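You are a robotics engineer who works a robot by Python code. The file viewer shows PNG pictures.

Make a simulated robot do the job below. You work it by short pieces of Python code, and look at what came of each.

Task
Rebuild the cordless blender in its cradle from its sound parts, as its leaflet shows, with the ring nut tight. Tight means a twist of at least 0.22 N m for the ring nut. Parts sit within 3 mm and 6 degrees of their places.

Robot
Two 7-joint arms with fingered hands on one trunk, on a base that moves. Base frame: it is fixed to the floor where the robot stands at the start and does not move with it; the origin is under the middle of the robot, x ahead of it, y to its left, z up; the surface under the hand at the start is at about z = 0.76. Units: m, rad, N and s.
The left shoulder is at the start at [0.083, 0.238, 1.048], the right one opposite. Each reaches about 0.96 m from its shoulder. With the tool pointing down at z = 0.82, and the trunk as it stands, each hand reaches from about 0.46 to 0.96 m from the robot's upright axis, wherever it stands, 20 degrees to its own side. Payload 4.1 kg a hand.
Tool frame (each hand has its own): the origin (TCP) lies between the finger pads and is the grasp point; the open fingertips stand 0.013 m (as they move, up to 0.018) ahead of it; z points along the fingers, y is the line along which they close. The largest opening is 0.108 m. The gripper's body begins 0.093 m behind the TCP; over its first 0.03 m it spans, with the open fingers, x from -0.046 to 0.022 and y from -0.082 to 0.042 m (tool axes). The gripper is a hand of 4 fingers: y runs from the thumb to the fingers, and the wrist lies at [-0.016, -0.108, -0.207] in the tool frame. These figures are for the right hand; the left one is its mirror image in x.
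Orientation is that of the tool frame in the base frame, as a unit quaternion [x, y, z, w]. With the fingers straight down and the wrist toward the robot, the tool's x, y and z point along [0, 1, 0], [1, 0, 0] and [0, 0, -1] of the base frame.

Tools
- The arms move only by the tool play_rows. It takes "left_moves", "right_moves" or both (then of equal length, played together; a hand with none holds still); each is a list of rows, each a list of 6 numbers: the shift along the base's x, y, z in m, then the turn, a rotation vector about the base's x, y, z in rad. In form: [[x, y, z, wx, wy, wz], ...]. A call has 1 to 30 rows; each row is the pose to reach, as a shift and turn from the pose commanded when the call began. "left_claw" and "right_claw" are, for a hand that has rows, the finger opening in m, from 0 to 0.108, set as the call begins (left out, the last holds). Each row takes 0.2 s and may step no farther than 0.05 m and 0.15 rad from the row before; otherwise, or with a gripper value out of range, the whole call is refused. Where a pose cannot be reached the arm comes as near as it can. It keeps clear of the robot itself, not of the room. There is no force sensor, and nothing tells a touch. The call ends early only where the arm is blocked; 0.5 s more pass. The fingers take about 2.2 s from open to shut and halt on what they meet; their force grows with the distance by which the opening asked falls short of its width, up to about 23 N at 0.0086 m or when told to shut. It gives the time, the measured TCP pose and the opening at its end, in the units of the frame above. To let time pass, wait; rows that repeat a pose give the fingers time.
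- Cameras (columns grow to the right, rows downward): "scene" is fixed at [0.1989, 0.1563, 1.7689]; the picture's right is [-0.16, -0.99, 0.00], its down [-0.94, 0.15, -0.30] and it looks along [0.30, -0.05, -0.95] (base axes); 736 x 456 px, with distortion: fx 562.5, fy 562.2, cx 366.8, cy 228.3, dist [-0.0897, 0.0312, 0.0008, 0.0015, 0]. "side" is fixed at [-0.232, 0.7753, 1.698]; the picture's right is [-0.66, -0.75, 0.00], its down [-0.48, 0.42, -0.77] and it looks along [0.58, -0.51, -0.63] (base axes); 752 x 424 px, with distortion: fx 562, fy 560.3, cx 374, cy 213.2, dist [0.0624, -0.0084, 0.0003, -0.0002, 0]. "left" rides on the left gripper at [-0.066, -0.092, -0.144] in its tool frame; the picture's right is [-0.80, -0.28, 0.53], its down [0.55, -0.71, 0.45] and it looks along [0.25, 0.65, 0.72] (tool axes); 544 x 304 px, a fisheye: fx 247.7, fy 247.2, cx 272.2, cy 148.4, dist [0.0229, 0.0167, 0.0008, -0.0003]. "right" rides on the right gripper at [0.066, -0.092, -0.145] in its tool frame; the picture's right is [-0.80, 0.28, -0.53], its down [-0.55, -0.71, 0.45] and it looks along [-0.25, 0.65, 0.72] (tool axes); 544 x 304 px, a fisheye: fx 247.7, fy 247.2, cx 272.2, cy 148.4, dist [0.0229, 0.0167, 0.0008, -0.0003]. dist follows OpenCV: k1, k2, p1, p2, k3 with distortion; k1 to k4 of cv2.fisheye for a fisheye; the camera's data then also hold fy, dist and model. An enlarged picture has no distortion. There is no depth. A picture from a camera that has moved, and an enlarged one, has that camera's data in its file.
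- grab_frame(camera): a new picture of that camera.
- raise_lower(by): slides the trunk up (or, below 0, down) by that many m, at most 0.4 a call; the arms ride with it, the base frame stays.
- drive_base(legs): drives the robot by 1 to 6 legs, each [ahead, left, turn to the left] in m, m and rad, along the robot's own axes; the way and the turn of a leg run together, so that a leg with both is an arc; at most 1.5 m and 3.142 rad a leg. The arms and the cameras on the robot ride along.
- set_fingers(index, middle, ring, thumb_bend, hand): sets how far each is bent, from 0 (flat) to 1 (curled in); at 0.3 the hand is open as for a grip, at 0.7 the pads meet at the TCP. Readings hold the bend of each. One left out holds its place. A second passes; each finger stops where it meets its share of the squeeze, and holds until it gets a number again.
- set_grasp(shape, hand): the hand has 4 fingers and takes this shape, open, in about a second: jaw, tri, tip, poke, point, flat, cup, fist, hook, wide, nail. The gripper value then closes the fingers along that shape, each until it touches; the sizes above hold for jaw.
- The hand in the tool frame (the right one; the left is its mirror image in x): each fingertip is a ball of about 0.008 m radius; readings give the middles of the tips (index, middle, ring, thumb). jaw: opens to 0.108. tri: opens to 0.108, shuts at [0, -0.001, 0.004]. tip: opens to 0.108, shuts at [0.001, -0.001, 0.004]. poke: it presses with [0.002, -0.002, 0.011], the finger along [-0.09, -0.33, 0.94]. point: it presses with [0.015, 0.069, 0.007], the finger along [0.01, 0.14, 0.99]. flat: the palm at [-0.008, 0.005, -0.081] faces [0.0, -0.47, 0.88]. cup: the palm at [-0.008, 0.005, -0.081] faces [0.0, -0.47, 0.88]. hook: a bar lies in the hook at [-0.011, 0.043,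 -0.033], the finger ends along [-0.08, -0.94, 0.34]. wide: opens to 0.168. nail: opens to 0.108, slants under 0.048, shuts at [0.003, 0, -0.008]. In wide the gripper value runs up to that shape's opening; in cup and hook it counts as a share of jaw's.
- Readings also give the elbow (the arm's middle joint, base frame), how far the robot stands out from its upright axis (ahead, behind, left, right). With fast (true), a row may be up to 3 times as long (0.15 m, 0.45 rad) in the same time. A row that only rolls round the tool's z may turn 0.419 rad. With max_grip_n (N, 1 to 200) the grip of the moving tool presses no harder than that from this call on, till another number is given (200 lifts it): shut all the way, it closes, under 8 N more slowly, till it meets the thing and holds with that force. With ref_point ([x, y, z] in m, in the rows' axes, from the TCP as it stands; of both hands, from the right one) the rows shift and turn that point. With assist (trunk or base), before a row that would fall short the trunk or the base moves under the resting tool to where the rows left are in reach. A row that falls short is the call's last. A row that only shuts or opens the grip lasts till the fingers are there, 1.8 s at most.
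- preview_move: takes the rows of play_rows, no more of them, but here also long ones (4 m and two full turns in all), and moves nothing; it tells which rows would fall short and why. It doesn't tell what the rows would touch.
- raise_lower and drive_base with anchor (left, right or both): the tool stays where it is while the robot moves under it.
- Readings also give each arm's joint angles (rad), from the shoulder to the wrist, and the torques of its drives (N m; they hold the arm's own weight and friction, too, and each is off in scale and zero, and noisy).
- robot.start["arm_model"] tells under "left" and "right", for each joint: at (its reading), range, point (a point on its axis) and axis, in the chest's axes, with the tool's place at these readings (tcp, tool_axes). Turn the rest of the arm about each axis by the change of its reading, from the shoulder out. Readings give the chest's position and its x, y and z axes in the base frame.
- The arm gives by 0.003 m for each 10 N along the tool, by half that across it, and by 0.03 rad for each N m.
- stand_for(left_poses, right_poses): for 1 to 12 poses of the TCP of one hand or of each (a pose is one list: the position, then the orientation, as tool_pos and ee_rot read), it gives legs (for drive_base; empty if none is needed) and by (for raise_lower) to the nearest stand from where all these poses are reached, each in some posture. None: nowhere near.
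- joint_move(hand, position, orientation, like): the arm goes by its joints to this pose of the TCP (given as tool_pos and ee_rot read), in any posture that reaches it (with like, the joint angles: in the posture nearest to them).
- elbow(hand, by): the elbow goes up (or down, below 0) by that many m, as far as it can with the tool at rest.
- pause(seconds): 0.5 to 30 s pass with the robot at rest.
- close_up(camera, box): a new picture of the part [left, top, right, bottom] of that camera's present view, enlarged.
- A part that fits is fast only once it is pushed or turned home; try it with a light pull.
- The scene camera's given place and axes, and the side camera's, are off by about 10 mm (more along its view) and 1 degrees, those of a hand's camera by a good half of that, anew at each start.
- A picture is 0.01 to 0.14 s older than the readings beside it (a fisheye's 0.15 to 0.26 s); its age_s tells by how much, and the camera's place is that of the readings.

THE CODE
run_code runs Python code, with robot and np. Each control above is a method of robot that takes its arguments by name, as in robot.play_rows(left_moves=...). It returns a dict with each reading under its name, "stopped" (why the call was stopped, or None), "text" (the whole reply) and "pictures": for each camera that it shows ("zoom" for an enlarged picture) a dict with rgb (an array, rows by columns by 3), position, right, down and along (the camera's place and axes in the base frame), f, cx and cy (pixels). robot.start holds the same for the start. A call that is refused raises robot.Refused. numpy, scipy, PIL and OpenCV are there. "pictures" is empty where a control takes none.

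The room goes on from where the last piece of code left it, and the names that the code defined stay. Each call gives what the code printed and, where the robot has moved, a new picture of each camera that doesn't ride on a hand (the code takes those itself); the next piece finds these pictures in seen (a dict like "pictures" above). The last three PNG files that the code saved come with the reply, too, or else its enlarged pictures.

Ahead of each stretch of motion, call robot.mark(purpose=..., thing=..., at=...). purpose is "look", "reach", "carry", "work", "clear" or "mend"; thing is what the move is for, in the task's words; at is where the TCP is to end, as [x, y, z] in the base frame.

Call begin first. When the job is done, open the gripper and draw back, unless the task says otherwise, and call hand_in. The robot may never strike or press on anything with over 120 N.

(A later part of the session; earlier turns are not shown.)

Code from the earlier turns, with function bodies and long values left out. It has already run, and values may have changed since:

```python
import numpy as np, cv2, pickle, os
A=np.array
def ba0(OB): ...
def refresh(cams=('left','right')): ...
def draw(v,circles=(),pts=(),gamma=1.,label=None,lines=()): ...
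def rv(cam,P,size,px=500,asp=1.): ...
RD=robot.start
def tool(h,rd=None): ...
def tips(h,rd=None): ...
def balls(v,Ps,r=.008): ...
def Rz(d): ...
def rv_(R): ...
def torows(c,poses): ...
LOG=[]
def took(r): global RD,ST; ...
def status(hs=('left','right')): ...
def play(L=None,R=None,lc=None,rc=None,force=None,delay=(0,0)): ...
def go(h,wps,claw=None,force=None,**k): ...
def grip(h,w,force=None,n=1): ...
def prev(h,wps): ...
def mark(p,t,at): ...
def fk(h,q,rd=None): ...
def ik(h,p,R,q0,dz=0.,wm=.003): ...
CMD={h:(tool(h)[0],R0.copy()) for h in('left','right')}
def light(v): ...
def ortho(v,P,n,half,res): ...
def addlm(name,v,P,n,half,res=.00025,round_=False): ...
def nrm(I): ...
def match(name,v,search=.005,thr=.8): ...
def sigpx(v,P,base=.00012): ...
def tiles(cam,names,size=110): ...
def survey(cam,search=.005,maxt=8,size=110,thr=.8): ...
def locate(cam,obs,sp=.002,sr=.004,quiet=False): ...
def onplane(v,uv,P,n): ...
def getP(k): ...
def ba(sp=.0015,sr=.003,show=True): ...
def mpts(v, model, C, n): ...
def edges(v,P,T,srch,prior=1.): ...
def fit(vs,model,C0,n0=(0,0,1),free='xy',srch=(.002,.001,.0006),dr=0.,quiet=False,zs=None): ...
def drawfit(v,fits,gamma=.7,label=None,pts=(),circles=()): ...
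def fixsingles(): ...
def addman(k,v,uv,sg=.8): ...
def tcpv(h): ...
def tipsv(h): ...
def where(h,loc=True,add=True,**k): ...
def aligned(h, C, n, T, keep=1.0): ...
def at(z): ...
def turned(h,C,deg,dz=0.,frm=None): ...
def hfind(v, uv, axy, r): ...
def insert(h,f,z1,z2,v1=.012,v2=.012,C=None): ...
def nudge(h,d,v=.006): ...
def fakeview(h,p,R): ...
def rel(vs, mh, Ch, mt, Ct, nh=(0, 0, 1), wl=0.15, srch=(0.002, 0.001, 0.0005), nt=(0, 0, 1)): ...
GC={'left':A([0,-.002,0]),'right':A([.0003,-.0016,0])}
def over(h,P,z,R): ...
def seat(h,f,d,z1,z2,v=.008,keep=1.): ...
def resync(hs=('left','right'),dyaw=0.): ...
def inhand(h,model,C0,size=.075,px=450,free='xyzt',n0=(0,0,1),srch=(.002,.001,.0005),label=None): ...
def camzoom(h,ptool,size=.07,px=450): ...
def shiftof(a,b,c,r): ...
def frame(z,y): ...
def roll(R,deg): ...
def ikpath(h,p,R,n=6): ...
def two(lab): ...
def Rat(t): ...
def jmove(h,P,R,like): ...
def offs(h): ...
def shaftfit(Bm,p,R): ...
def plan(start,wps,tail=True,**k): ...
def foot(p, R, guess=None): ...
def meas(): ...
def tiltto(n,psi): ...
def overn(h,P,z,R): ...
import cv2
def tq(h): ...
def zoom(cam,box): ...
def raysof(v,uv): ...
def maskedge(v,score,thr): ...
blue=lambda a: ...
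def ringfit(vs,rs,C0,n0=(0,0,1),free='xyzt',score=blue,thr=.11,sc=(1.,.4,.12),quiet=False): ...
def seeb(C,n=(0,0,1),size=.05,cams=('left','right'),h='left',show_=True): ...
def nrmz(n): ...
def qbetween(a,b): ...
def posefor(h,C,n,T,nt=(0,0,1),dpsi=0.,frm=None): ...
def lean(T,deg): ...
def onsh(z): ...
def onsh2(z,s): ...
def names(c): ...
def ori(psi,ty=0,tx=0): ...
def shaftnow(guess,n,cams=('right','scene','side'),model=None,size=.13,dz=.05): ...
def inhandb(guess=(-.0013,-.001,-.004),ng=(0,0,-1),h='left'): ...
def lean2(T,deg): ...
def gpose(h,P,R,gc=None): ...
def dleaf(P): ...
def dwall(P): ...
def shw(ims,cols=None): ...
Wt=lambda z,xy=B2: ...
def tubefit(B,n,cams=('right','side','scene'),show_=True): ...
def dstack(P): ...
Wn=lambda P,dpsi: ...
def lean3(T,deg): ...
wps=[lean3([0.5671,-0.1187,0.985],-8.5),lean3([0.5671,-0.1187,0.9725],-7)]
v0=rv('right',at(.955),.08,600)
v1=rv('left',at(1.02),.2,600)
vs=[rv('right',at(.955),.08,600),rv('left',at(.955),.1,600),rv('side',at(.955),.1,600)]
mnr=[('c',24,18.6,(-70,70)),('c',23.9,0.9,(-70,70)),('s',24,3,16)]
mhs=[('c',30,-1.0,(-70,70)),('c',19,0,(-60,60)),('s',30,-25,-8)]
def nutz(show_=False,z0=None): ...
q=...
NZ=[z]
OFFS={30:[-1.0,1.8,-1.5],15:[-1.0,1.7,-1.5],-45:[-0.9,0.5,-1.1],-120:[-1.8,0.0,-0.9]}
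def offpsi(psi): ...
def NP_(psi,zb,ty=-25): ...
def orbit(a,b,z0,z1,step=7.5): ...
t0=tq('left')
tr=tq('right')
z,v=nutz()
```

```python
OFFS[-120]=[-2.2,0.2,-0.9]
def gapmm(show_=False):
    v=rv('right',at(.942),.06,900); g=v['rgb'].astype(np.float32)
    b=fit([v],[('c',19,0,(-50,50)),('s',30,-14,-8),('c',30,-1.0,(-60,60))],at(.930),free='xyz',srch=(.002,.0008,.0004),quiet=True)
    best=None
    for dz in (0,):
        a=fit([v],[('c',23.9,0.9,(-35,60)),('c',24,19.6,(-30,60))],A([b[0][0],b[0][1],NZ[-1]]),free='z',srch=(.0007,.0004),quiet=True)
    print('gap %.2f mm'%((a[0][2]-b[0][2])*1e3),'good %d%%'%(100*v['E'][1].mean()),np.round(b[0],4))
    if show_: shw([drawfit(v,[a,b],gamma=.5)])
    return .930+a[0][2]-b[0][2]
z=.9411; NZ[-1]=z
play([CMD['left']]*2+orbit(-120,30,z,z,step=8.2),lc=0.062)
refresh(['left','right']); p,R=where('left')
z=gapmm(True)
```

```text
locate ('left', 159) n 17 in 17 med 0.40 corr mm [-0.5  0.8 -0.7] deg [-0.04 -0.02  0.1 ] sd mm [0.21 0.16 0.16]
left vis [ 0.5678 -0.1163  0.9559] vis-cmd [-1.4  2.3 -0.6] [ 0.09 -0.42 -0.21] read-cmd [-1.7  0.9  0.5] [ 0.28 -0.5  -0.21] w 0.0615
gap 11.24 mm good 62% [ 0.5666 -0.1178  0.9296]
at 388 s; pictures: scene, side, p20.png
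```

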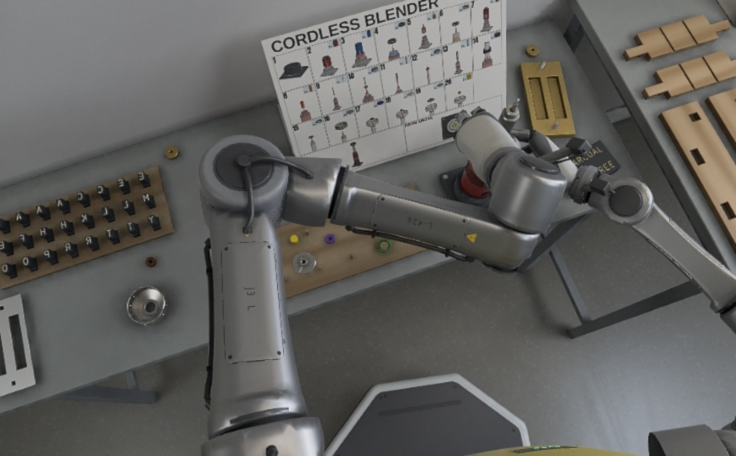

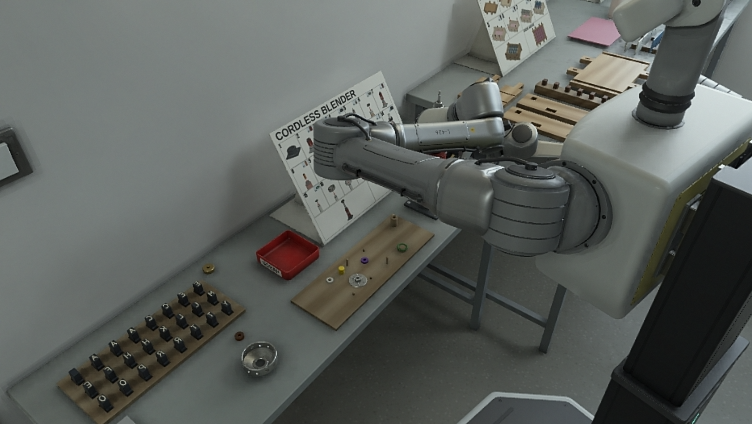

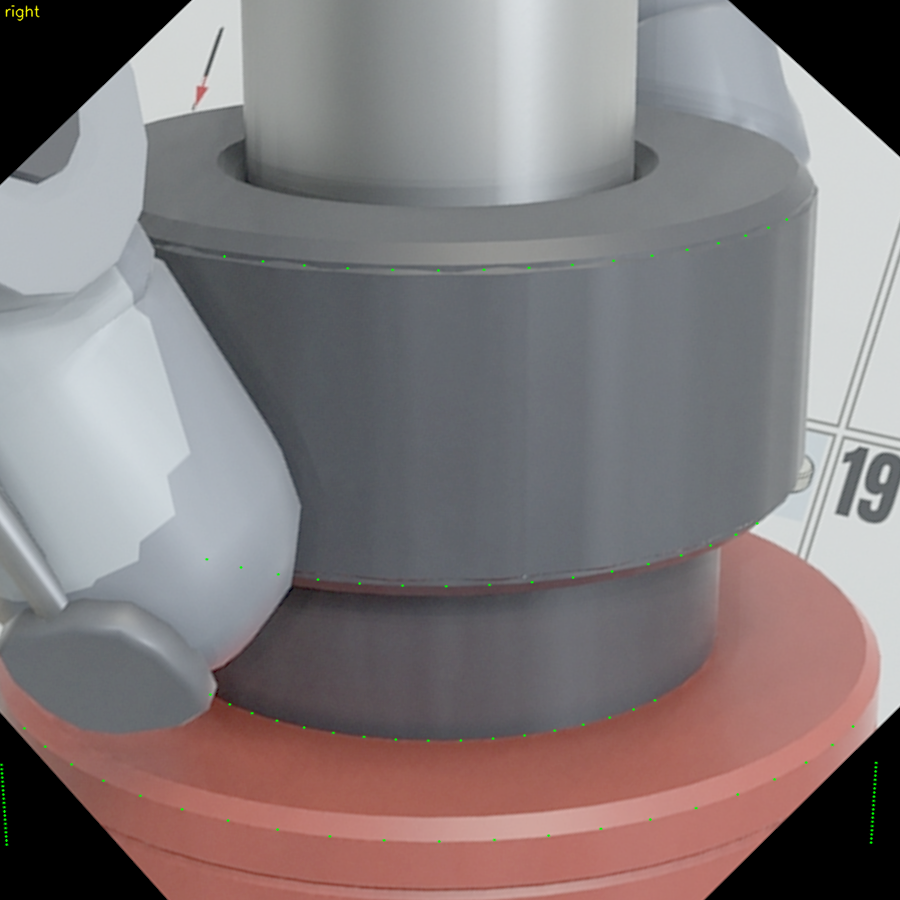

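```python
OFFS[30]=[-1.2,2.0,-1.0]
def NP_(psi,zb,ty=-25):
    R=ori(psi,ty,-1); return at(zb+.0112)-offpsi(psi)-R@GC['left'],R
NZ[-1]=z; TQL=[]
def stroke(z,dz,force=10,a=30,b=-120):
    pc,Rc=CMD['left']; w=NP_(a,z)
    play([w]*5,None,lc=0.0,force=force); w0=RD['left_width']
    tr=tq('right'); play(orbit(a,b,z,z-dz,step=8.0)); TQL.append((tq('left'),tq('right')-tr))
    print('w',w0,RD['left_width'],'left tq',np.round(tq('left'),2),'right dtq',np.round(tq('right')-tr,2))
    play([CMD['left']]*2+orbit(b,a,z-dz,z-dz,step=8.2),lc=0.062)
    refresh(['right']); NZ.append(z-dz); z2=gapmm(); NZ[-1]=z2; return z2
for k in range(2):
    z2=stroke(z,.0009); d=z-z2; z=z2; print('down %.2f'%(d*1e3))
    if d<.0005: break
z=gapmm(True)
```

```text
w 0.0413 0.0396 left tq [24.5   5.56  7.35  0.27  0.54  0.52 -0.11] right dtq [-0.47 -0.25 -1.72 -0.95  0.01  0.48 -0.09]
gap 10.41 mm good 50% [ 0.5664 -0.1177  0.9296]
down 0.83
w 0.0399 0.0402 left tq [23.95  5.56  7.18  0.5   0.47  0.47 -0.12] right dtq [-0.06 -0.76 -0.82  0.55 -0.03  0.31  0.09]
gap 9.79 mm good 84% [ 0.5663 -0.1177  0.9297]
down 0.61
gap 9.79 mm good 81% [ 0.5663 -0.1177  0.9297]
at 416 s; pictures: scene, side, p21.png
```

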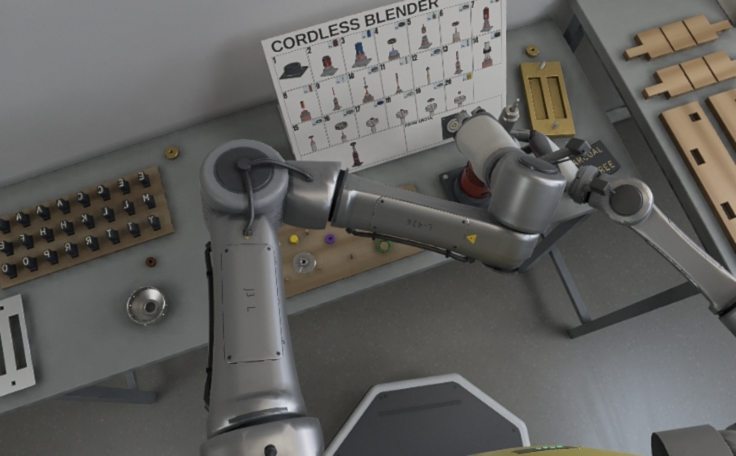

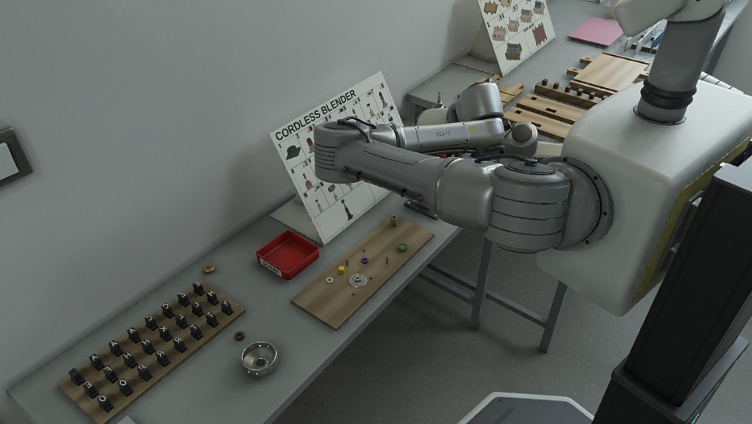

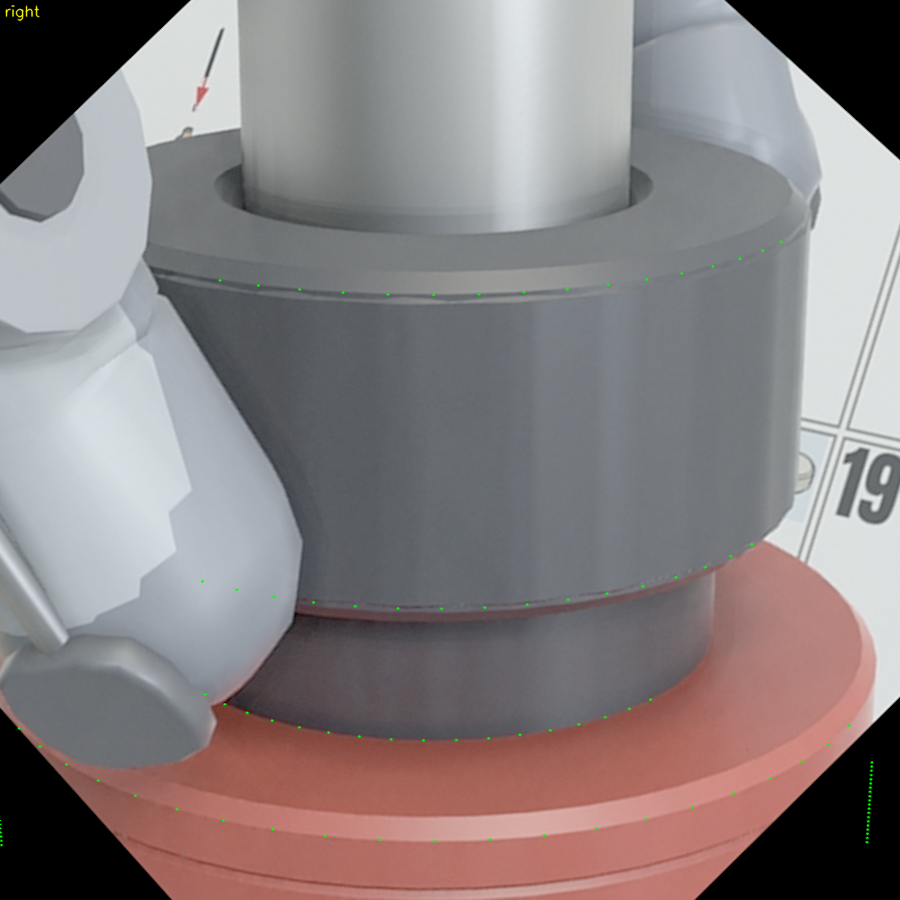

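```python
def profl():
    v=rv('right',at(.942),.06,900); g=np.sqrt(v['rgb'].astype(np.float32))[:,410:480].mean(1); return np.gradient(cv2.GaussianBlur(g,(0,0),1.2),axis=0),v
def shift1(a,b,lo,hi,rng):
    sc=[(a[lo:hi]*b[lo+s:hi+s]).sum()/np.sqrt((b[lo+s:hi+s]**2).sum()+1e-9) for s in rng]; i=int(np.argmax(sc)); i=min(max(i,1),len(sc)-2)
    return rng[i]+.5*(sc[i-1]-sc[i+1])/(sc[i-1]-2*sc[i]+sc[i+1])
PR0,_=profl(); Z0=0.9396; LASTS=[0.]
def nutdown():
    pr,v=profl(); s0=int(LASTS[-1])
    a=shift1(PR0,pr,222,310,list(range(s0-8,s0+26))); b=shift1(PR0,pr,800,850,list(range(-12,13)))
    LASTS.append(a); return Z0-(a/17.6-b/18.0)*1e-3,v
def stroke(z,dz,force=10,a=30,b=-120):
    w=NP_(a,z)
    play([w]*5,None,lc=0.0,force=force); w0=RD['left_width']
    tr=tq('right'); play(orbit(a,b,z,z-dz,step=8.0)); TQL.append((tq('left'),tq('right')-tr))
    print('w',w0,RD['left_width'],'left tq',np.round(tq('left'),2),'right dtq',np.round(tq('right')-tr,2))
    play([CMD['left']]*2+orbit(b,a,z-dz,z-dz,step=8.2),lc=0.062)
    refresh(['right']); return nutdown()
z=Z0
for k in range(3):
    z2,v=stroke(z,.00083); d=z-z2; z=z2; print('down %.2f z %.4f'%(d*1e3,z))
    if d<.00068: break
shw([draw(v,gamma=.55)])
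```

```text
w 0.0397 0.035 left tq [22.98  7.83  3.72 -7.53  1.23  0.19 -0.18] right dtq [-0.88 -1.62 -0.83  0.59 -0.15  0.45  0.03]
down -0.76 z 0.9404
at 429 s; pictures: scene, side, p22.png
```

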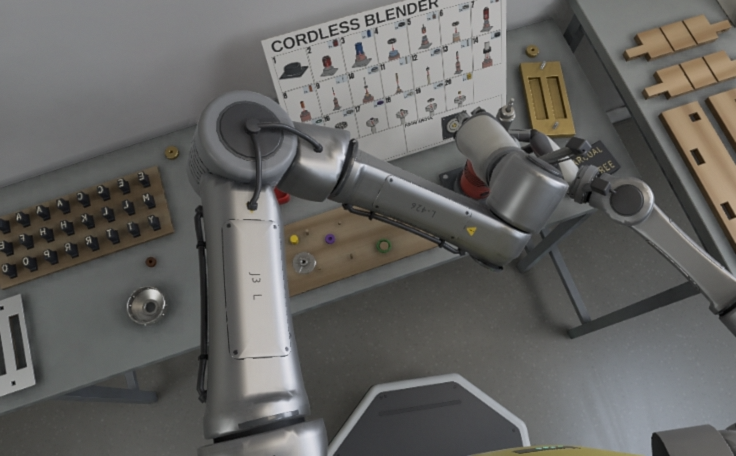

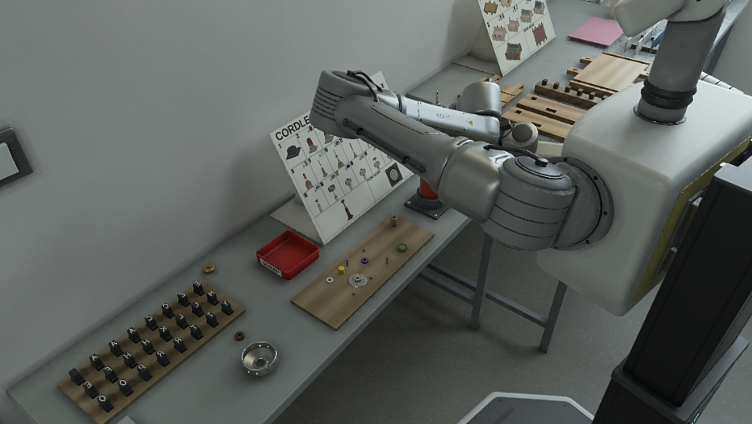

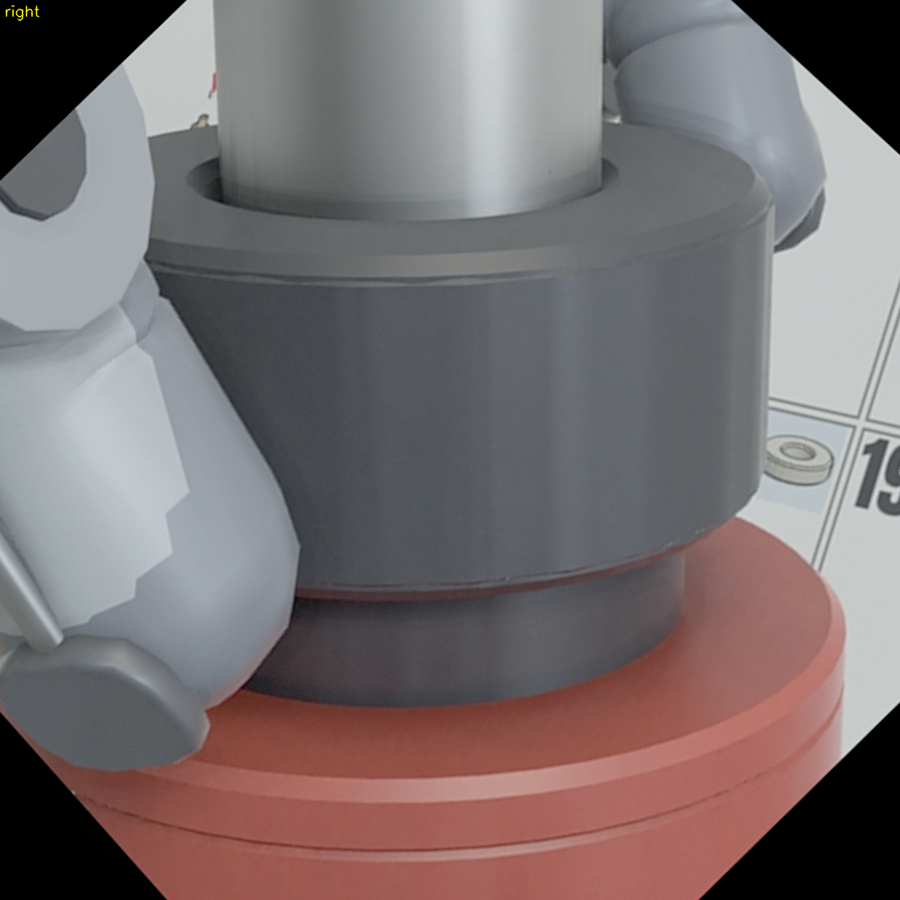

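```python
status()
print(RD['chest position'],RD['robot x, y, heading'],RD['left_elbow'])
for e in LOG[-8:]: print(e['t'],e['stopped'],e['chest position'],e['robot x, y, heading'],e['left_tool_pos'],np.round(e['left_joint angles'],2).tolist(),e['left_width'],e['right_tool_pos'],e['right_width'])
refresh(['left','right','scene','side']); where('right'); where('left')
shw([draw(rv('right',at(.88),.26,700),gamma=.7),draw(rv('left',at(.97),.3,700),gamma=.8),draw(rv('side',at(.82),.14,700),gamma=.7),draw(rv('scene',at(.82),.16,700),gamma=.7),draw(rv('scene',at(1.07),.08,700),gamma=.7,pts=[at(1.0923)]),draw(rv('side',at(1.07),.08,700),gamma=.7,pts=[at(1.0923)])])
```

```text
left pos [ 0.5675 -0.1183  0.9548] err mm [-1.9  0.5  0.1] rot err deg [ 0.39 -0.2  -0.52] w 0.0607 q [ 1.57  0.4  -1.7   2.05  0.7  -1.58  2.78]
right pos [ 0.5696 -0.1235  0.8773] err mm [-0.4 -1.5 -0.7] rot err deg [-0.08  0.7   0.03] w 0.0414 q [ 0.21  0.79 -0.55  1.69 -1.34  0.35 -2.86]
[-0.003, -0.0035, 1.2076] [-0.0076, -0.001, 0.009] [0.4672, 0.2415, 1.2246]
395.4 None [-0.0021, -0.0022, 1.2076] [-0.0076, -0.001, 0.009] [0.5685, -0.1218, 0.9561] [1.5, 0.15, -1.18, 0.86, 2.2, -1.61, -0.97] 0.0396 [0.5683, -0.1233, 0.8774] 0.0489
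401.7 None [-0.0026, -0.0027, 1.2064] [-0.0076, -0.001, 0.009] [0.5681, -0.1196, 0.9568] [1.32, 0.36, -1.46, 2.02, 0.54, -1.77, 2.55] 0.063 [0.5691, -0.1217, 0.8776] 0.0487
404.2 None [-0.0024, -0.0026, 1.2064] [-0.0076, -0.001, 0.009] [0.5683, -0.1193, 0.9566] [1.32, 0.36, -1.46, 2.02, 0.54, -1.77, 2.55] 0.0399 [0.569, -0.1218, 0.8776] 0.049
409.2 None [-0.0022, -0.0021, 1.2076] [-0.0076, -0.001, 0.009] [0.569, -0.1218, 0.9535] [1.51, 0.15, -1.22, 0.84, 2.24, -1.6, -0.99] 0.0402 [0.5691, -0.1222, 0.8777] 0.0491
415.6 None [-0.0016, -0.0021, 1.208] [-0.0076, -0.001, 0.009] [0.5699, -0.1181, 0.9556] [1.34, 0.36, -1.49, 2.02, 0.55, -1.75, 2.57] 0.0615 [0.569, -0.1218, 0.8776] 0.0491
417.7 None [-0.0016, -0.0021, 1.208] [-0.0076, -0.001, 0.009] [0.57, -0.118, 0.9557] [1.34, 0.36, -1.49, 2.02, 0.55, -1.74, 2.57] 0.0397 [0.5689, -0.1218, 0.8776] 0.049
422.7 None [-0.0016, -0.0035, 1.2067] [-0.0076, -0.001, 0.009] [0.5685, -0.1209, 0.9554] [1.75, 0.09, -2.4, 0.69, 0.21, 1.5, 1.52] 0.035 [0.5697, -0.1234, 0.8774] 0.0426
429.2 None [-0.003, -0.0035, 1.2076] [-0.0076, -0.001, 0.009] [0.5675, -0.1183, 0.9548] [1.57, 0.4, -1.7, 2.05, 0.7, -1.58, 2.78] 0.0607 [0.5696, -0.1235, 0.8773] 0.0414
locate ('right', 168) n 13 in 13 med 0.48 corr mm [ 0.6 -0.3 -0.4] deg [0.04 0.01 0.01] sd mm [0.35 0.3  0.61]
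right vis [ 0.5687 -0.1235  0.8757] vis-cmd [-1.2 -1.5 -2.3] [-0.13  0.67  0.04] read-cmd [-0.4 -1.5 -0.7] [-0.08  0.7   0.03] w 0.0414
locate ('left', 168) n 16 in 16 med 0.62 corr mm [-0.8  1.4 -0.8] deg [-0.01  0.08  0.15] sd mm [0.24 0.16 0.19]
left vis [ 0.5672 -0.1161  0.9531] vis-cmd [-2.3  2.7 -1.5] [ 0.37 -0.06 -0.37] read-cmd [-1.9  0.5  0.1] [ 0.39 -0.2  -0.52] w 0.0607
at 429 s; pictures: p23.png
```

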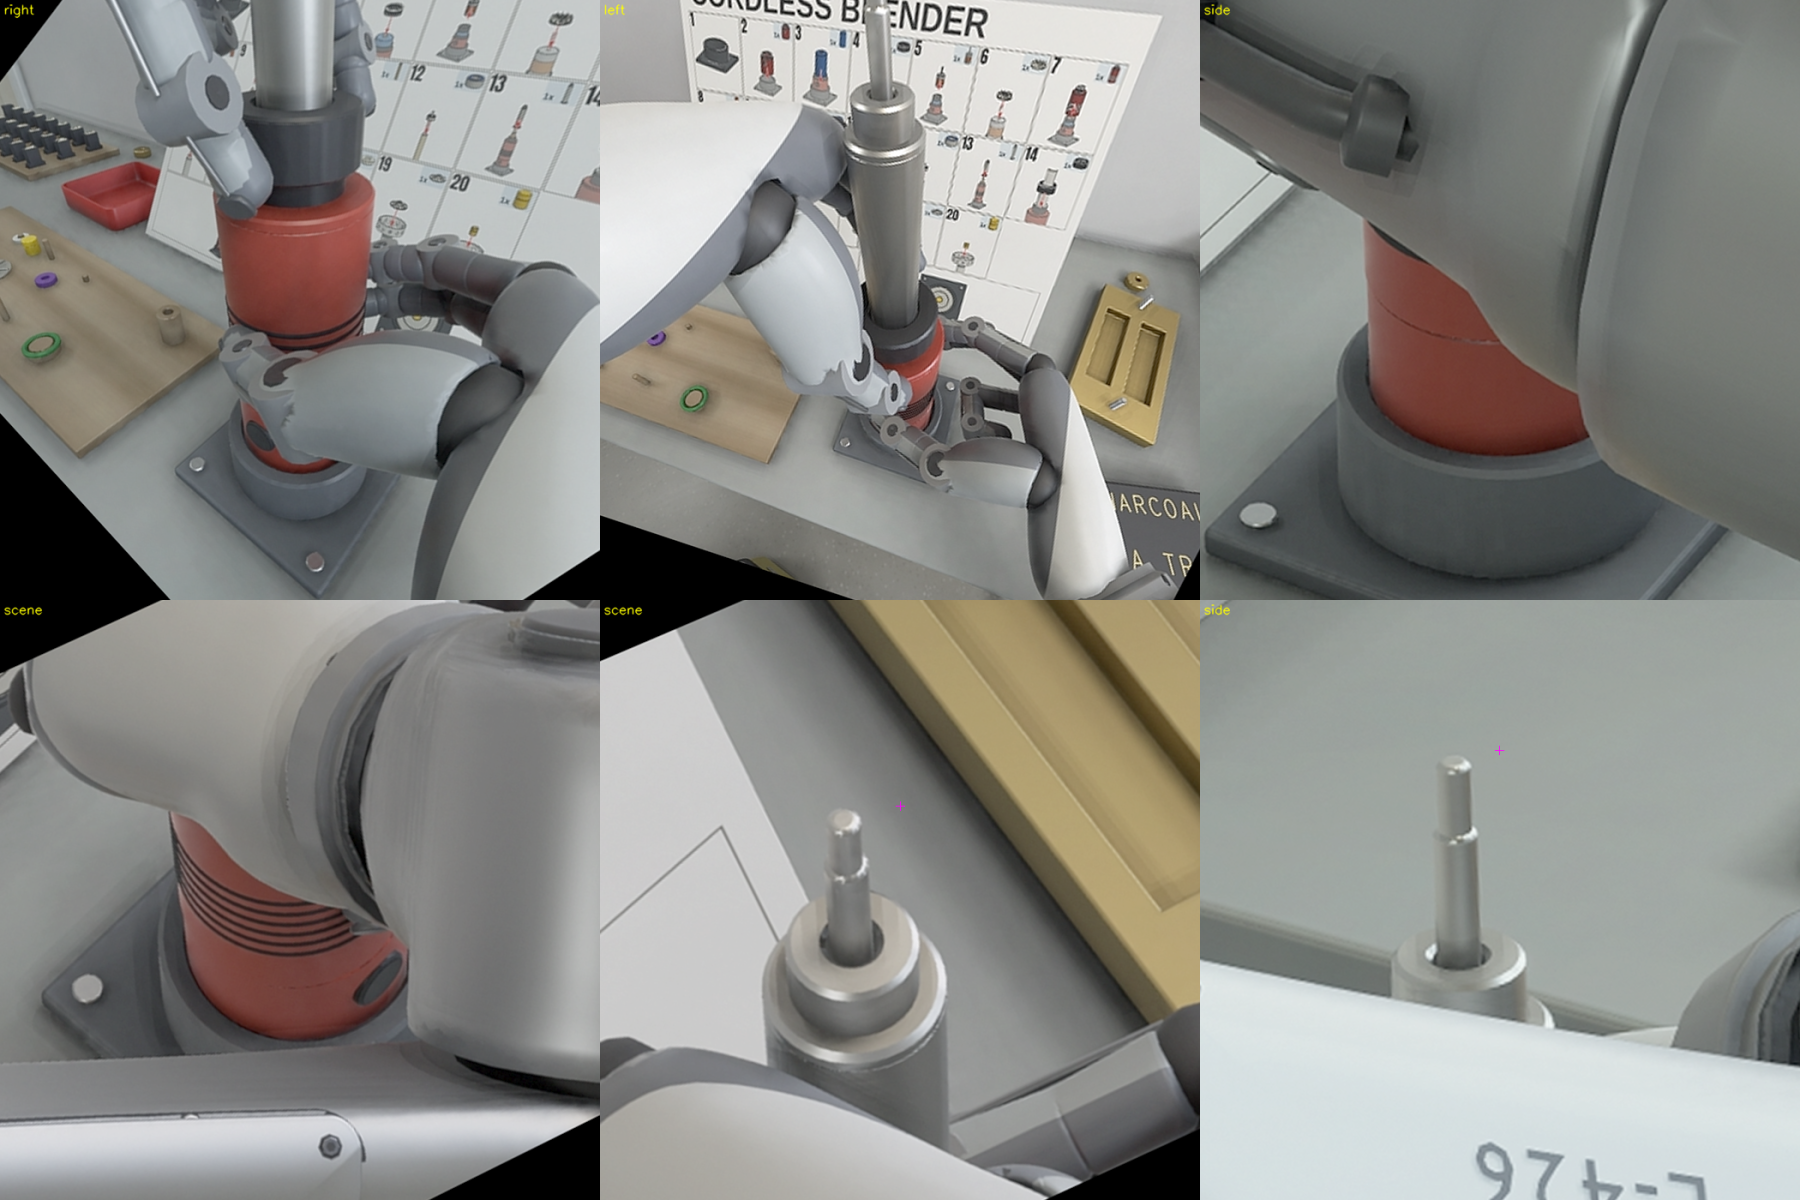

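```python
mark('mend','upper housing',CMD['right'][0])
grip('right',0.072,n=4)
refresh(['left','right','scene','side']); pr_,Rr_=where('right'); where('left')
vt=[rv(c,at(1.075),.06,600) for c in ('scene','side','left')]
vb=[rv('right',at(.86),.18,700),rv('side',at(.81),.1,700),rv('scene',at(.81),.1,700)]
shw([draw(v,gamma=.7,pts=[at(1.0923)]) for v in vt]+[draw(v,gamma=.7) for v in vb])
```

```text
locate ('right', 169) n 14 in 14 med 0.43 corr mm [ 0.3 -1.5  0.8] deg [ 0.06 -0.1   0.  ] sd mm [0.33 0.24 0.59]
right vis [ 0.5686 -0.1219  0.8749] vis-cmd [-1.4  0.1 -3.1] [0.02 0.64 0.12] read-cmd [-0.4  0.5 -2. ] [-0.02  0.54  0.11] w 0.0714
locate ('left', 169) n 18 in 18 med 0.45 corr mm [-0.4  0.8 -0.2] deg [0.04 0.04 0.11] sd mm [0.22 0.16 0.18]
left vis [ 0.5677 -0.1165  0.9536] vis-cmd [-1.7  2.4 -1.1] [ 0.4  -0.08 -0.45] read-cmd [-2.   0.7 -0.1] [ 0.39 -0.2  -0.52] w 0.0607
at 432 s; pictures: scene, side, p24.png
```

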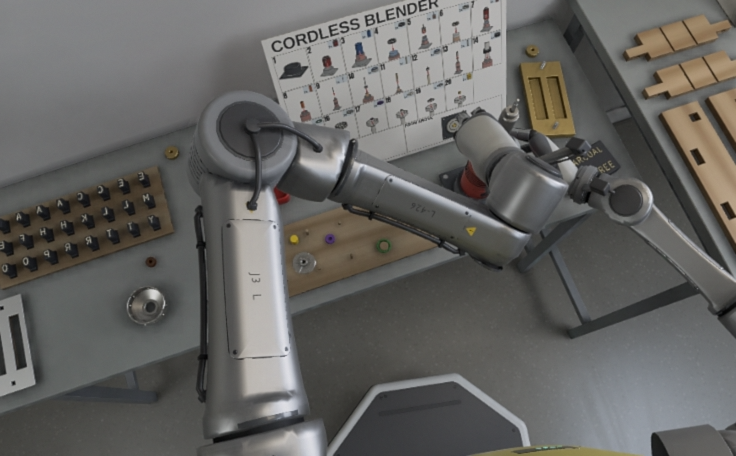

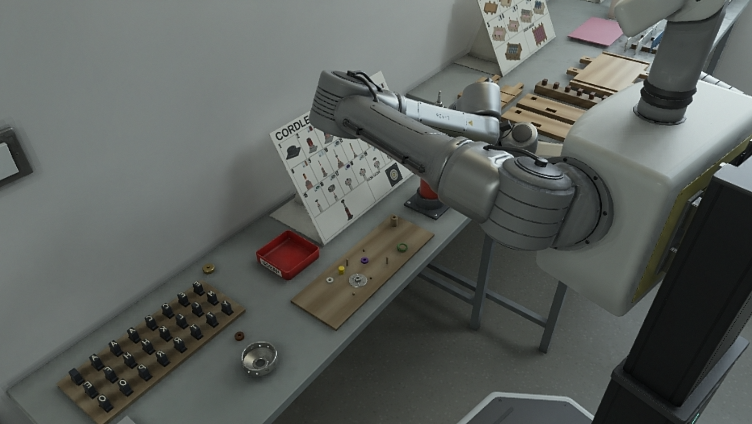

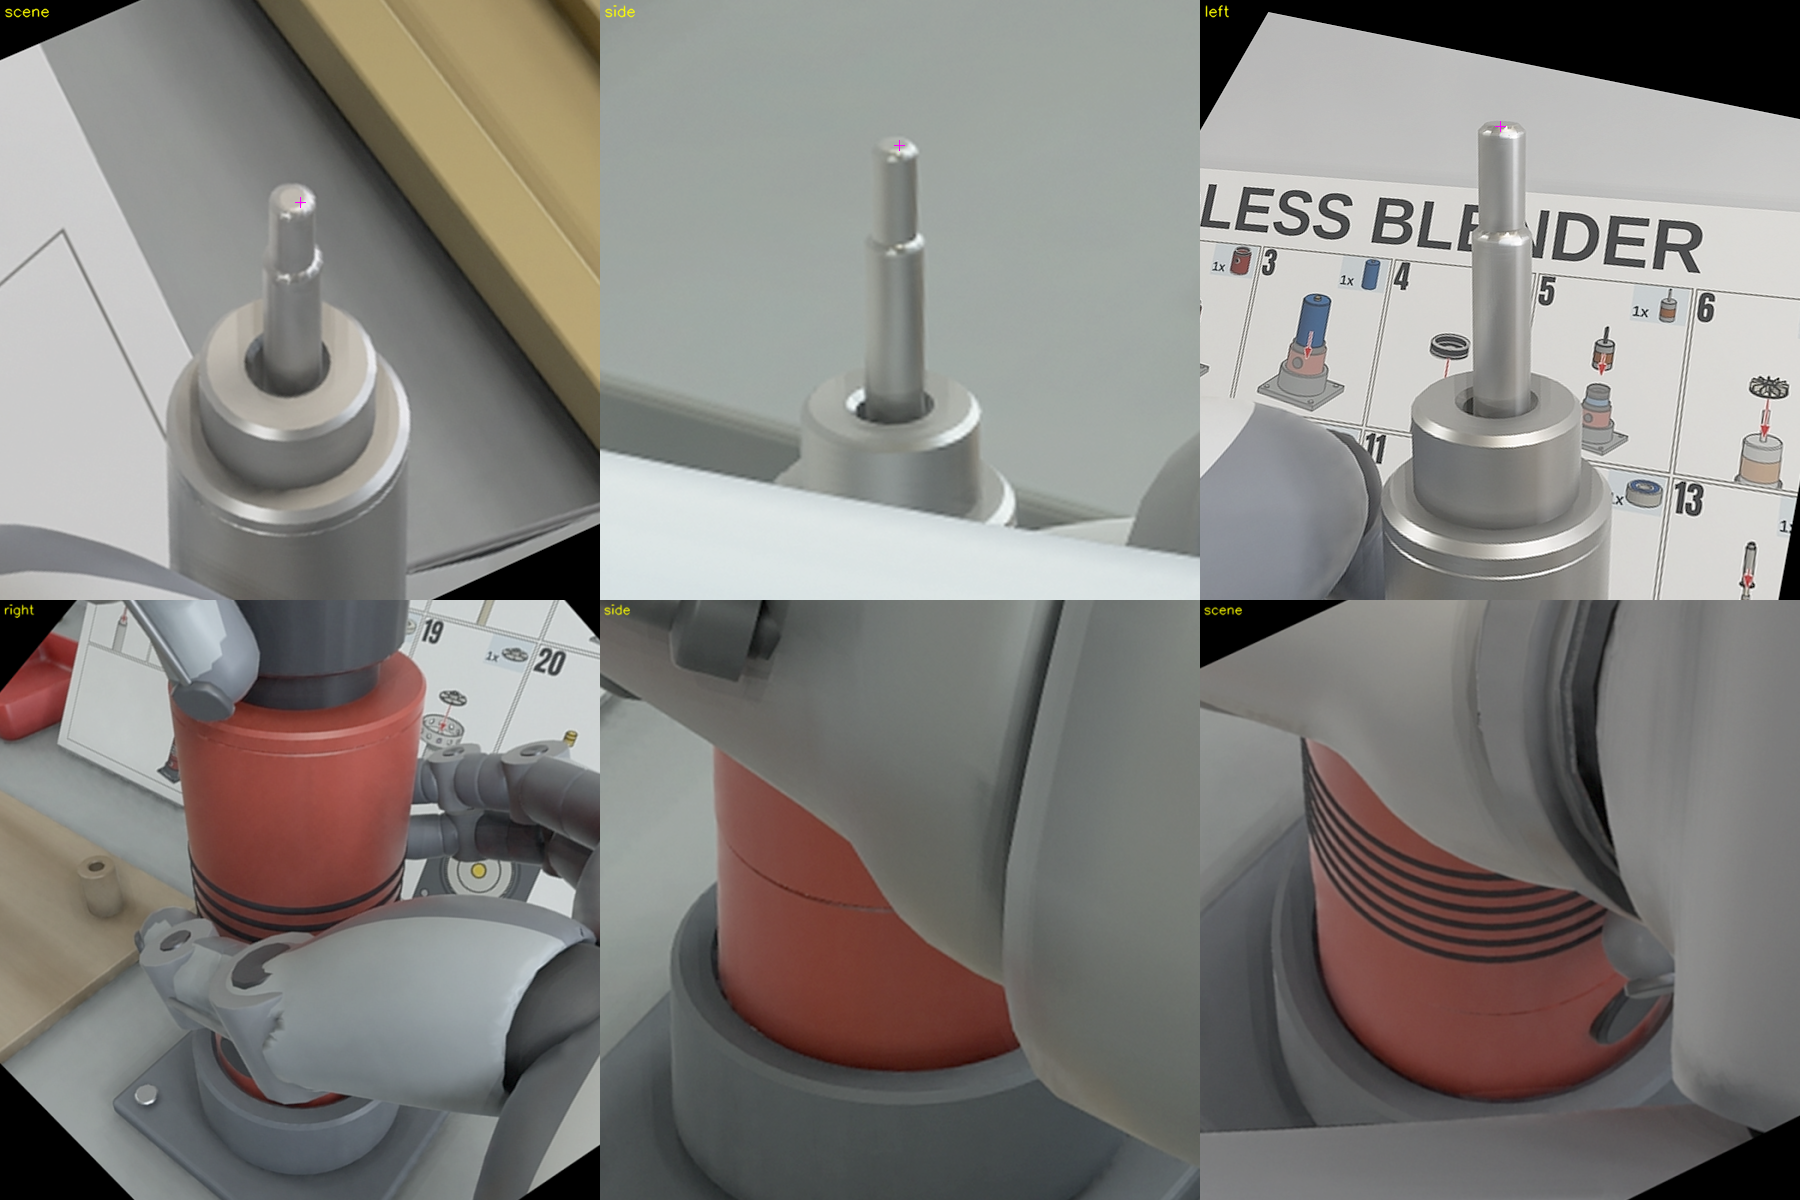

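```python
pc,Rc=CMD['right']; e=nrmz(Rc[:,2]*[1,1,0])*.0016
play(None,[(pc+e*s,Rc) for s in (.5,1,1,1,1)],rc=0.0,force=11)
print(RD['right_width'])
took(robot.elbow(hand='left',by=-0.12)); status(); print(RD['left_elbow'])
def nutdown():
    pr,v=profl(); s0=int(LASTS[-1])
    b=shift1(PR0,pr,725,850,list(range(-40,41))); bi=int(round(b))
    a=shift1(PR0,pr,222,310,list(range(bi+s0-6,bi+s0+24)))
    LASTS.append(a-b); return Z0-(a/17.6-b/18.0)*1e-3,v
LASTS=[0.]
refresh(['left','right']); where('left'); z,v=nutdown(); print(z)
shw([draw(v,gamma=.55)])
```

```text
0.0516
left pos [ 0.5674 -0.1186  0.9544] err mm [-2.   0.2 -0.3] rot err deg [ 0.37 -0.05 -0.65] w 0.0607 q [ 1.25  0.34 -1.41  2.    0.49 -1.8   2.48]
right pos [ 0.5699 -0.1195  0.8764] err mm [-0.2  0.9 -1.6] rot err deg [-0.04  0.65  0.09] w 0.0513 q [ 0.22  0.78 -0.56  1.69 -1.34  0.35 -2.86]
[0.448, 0.2558, 1.1092]
locate ('left', 171) n 18 in 18 med 0.52 corr mm [-0.2  1.2  0.2] deg [0.09 0.28 0.04] sd mm [0.23 0.16 0.18]
left vis [ 0.5673 -0.1165  0.9534] vis-cmd [-2.2  2.3 -1.3] [ 0.5   0.25 -0.55] read-cmd [-2.   0.2 -0.3] [ 0.37 -0.05 -0.65] w 0.0607
0.9386995
at 435 s; pictures: scene, side, p25.png
```

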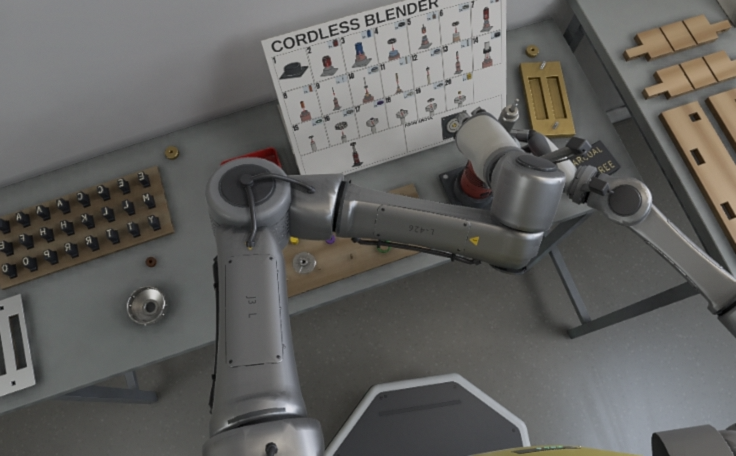

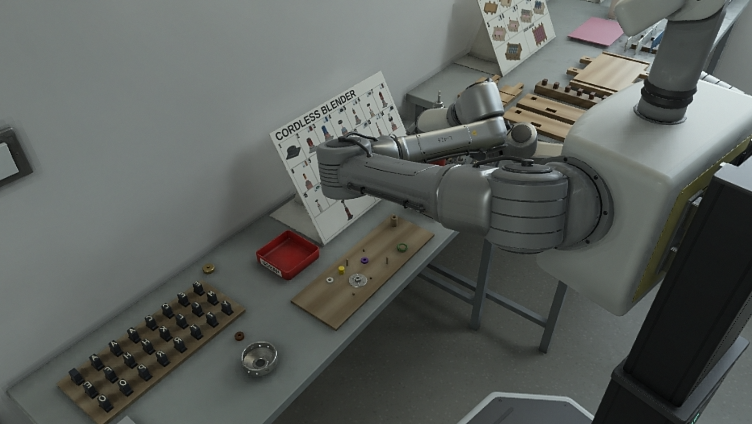

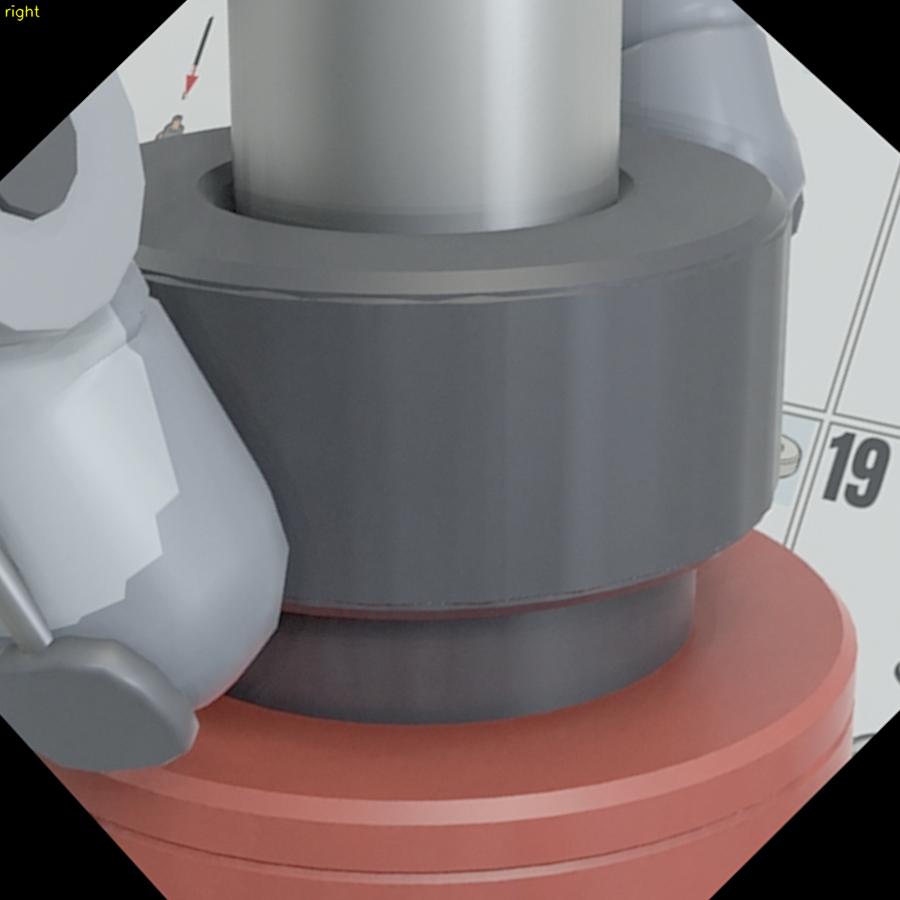

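```python
AXY=A([0.5671,-0.1182]); OFFS[30]=[-1.7,2.2,-1.2]
def stroke(z,dz,force=10,a=30,b=-90,back=True):
    w=NP_(a,z)
    play([w]*5,None,lc=0.0,force=force); w0=RD['left_width']
    tr=tq('right'); play(orbit(a,b,z,z-dz,step=7.5)); TQL.append((tq('left'),tq('right')-tr))
    print('w',w0,RD['left_width'],RD['right_width'],'q',np.round(RD['left_joint angles'],2),'left tq',np.round(tq('left'),2),'right dtq',np.round(tq('right')-tr,2))
    ok=RD['left_joint angles'][5]<0
    play([CMD['left']]*2+orbit(b,a,z-dz,z-dz,step=8.2),lc=0.062)
    print('  back q',np.round(RD['left_joint angles'],2),RD['left_elbow'])
    refresh(['right']); return nutdown()+(ok,)
mark('work','ring nut',NP_(-90,z)[0])
for k in range(2):
    z2,v,ok=stroke(z,.00067); d=z-z2; z=z2; print('down %.2f z %.4f'%(d*1e3,z))
    if d<.00052 or not ok or RD['right_width']<.047: break
shw([draw(v,gamma=.55)])
```

```text
w 0.0399 0.0396 0.0512 q [ 1.43  0.43 -1.27  1.35  2.15 -1.07 -0.44] left tq [24.98  6.3  10.18 -0.2  -0.18  1.29 -0.07] right dtq [-1.1   0.2  -1.95  0.82  0.15  0.46  0.07]
  back q [ 1.32  0.36 -1.47  2.02  0.54 -1.76  2.55] [0.4572, 0.2543, 1.1315]
down 0.53 z 0.9382
w 0.0402 0.0396 0.0515 q [ 1.45  0.43 -1.3   1.34  2.19 -1.06 -0.45] left tq [24.26  7.16 10.42 -0.18  0.06  1.07 -0.1 ] right dtq [ 0.12 -0.88 -0.06  1.21 -0.07  0.36 -0.02]
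  back q [ 1.24  0.33 -1.41  2.    0.48 -1.8   2.48] [0.4456, 0.2541, 1.1052]
down 0.59 z 0.9376
at 459 s; pictures: scene, side, p26.png
```

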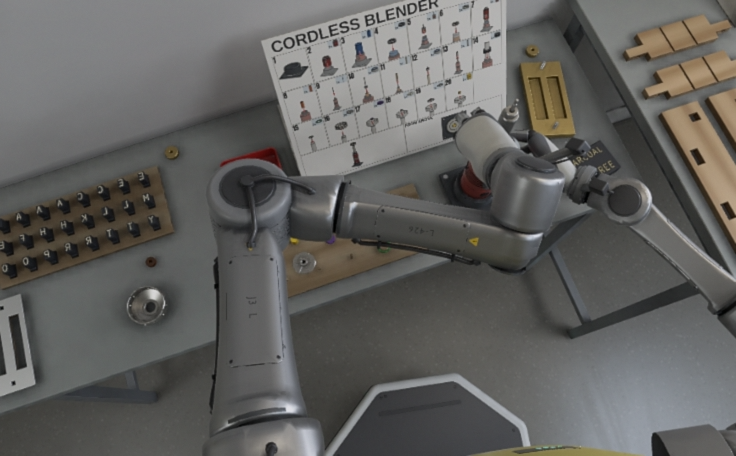

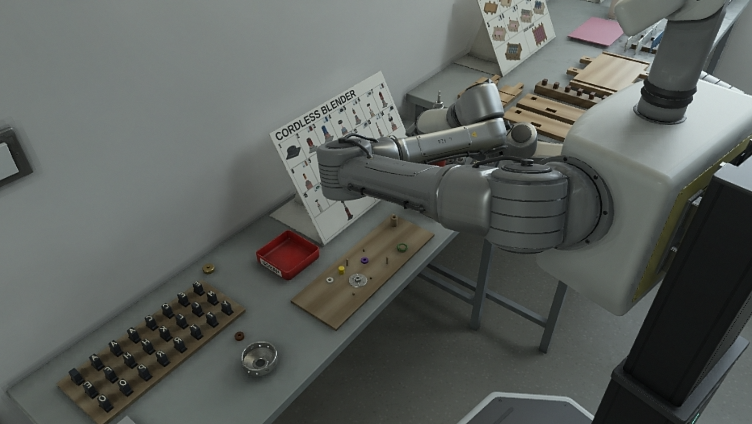

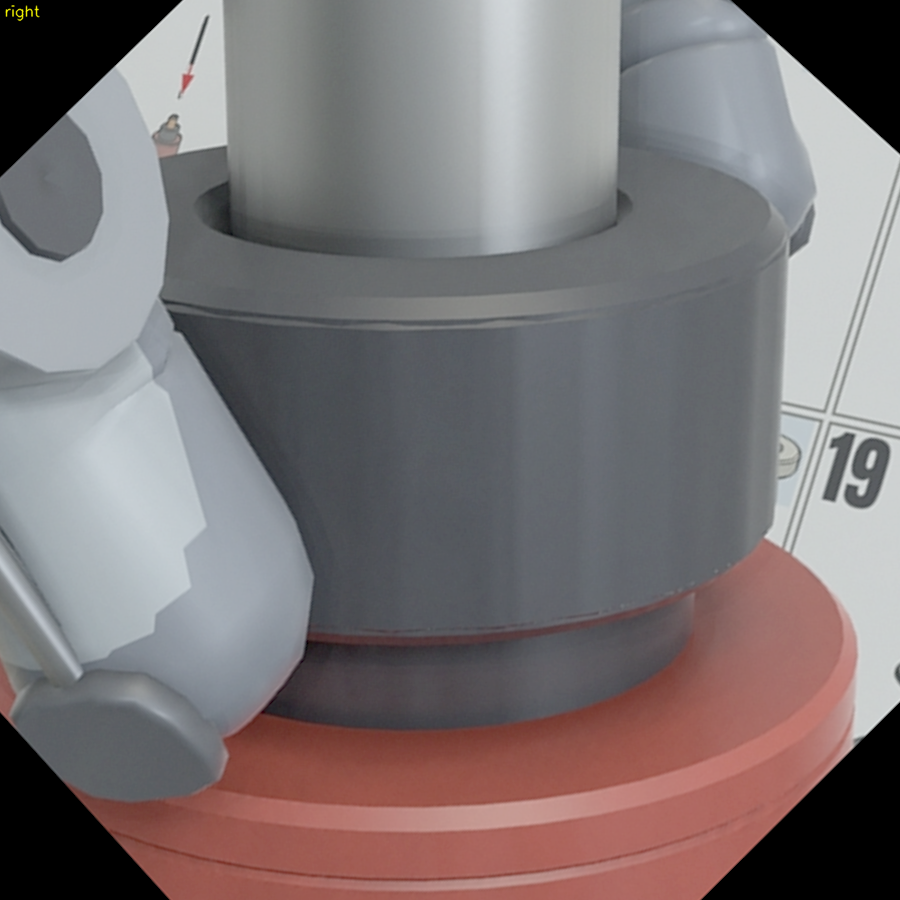

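```python
for k in range(3):
    z2,v,ok=stroke(z,.00062); d=z-z2; z=z2; print('down %.2f z %.4f'%(d*1e3,z))
    if d<.00045 or not ok or RD['right_width']<.047: break
shw([draw(v,gamma=.55),draw(rv('right',at(.86),.2,900),gamma=.7)])
```

```text
w 0.0399 0.0394 0.0513 q [ 1.44  0.43 -1.28  1.35  2.16 -1.07 -0.43] left tq [24.14  6.94 10.47 -0.65 -0.28  0.79 -0.05] right dtq [ 0.29 -0.23 -0.37 -0.42 -0.21  0.09  0.  ]
  back q [ 1.32  0.36 -1.48  2.01  0.54 -1.75  2.56] [0.4553, 0.2532, 1.1314]
down 0.67 z 0.9369
w 0.0398 0.0391 0.0507 q [ 1.47  0.43 -1.34  1.34  2.22 -1.04 -0.47] left tq [23.49  8.99  9.53 -1.31 -0.48  0.65 -0.05] right dtq [ 0.85 -1.93 -0.25  0.14 -0.04  0.22 -0.02]
  back q [ 1.26  0.34 -1.43  2.01  0.49 -1.79  2.5 ] [0.4505, 0.2554, 1.112]
down 0.70 z 0.9362
w 0.039 0.0381 0.0507 q [ 1.44  0.43 -1.28  1.34  2.16 -1.07 -0.44] left tq [23.13  5.82  9.77  1.2   0.54 -0.2  -0.24] right dtq [-0.31  0.11 -1.21 -1.87 -0.38 -0.17 -0.13]
  back q [ 1.31  0.36 -1.46  2.01  0.53 -1.76  2.54] [0.4562, 0.2556, 1.1266]
down 0.28 z 0.9359
at 496 s; pictures: scene, side, p27.png
```

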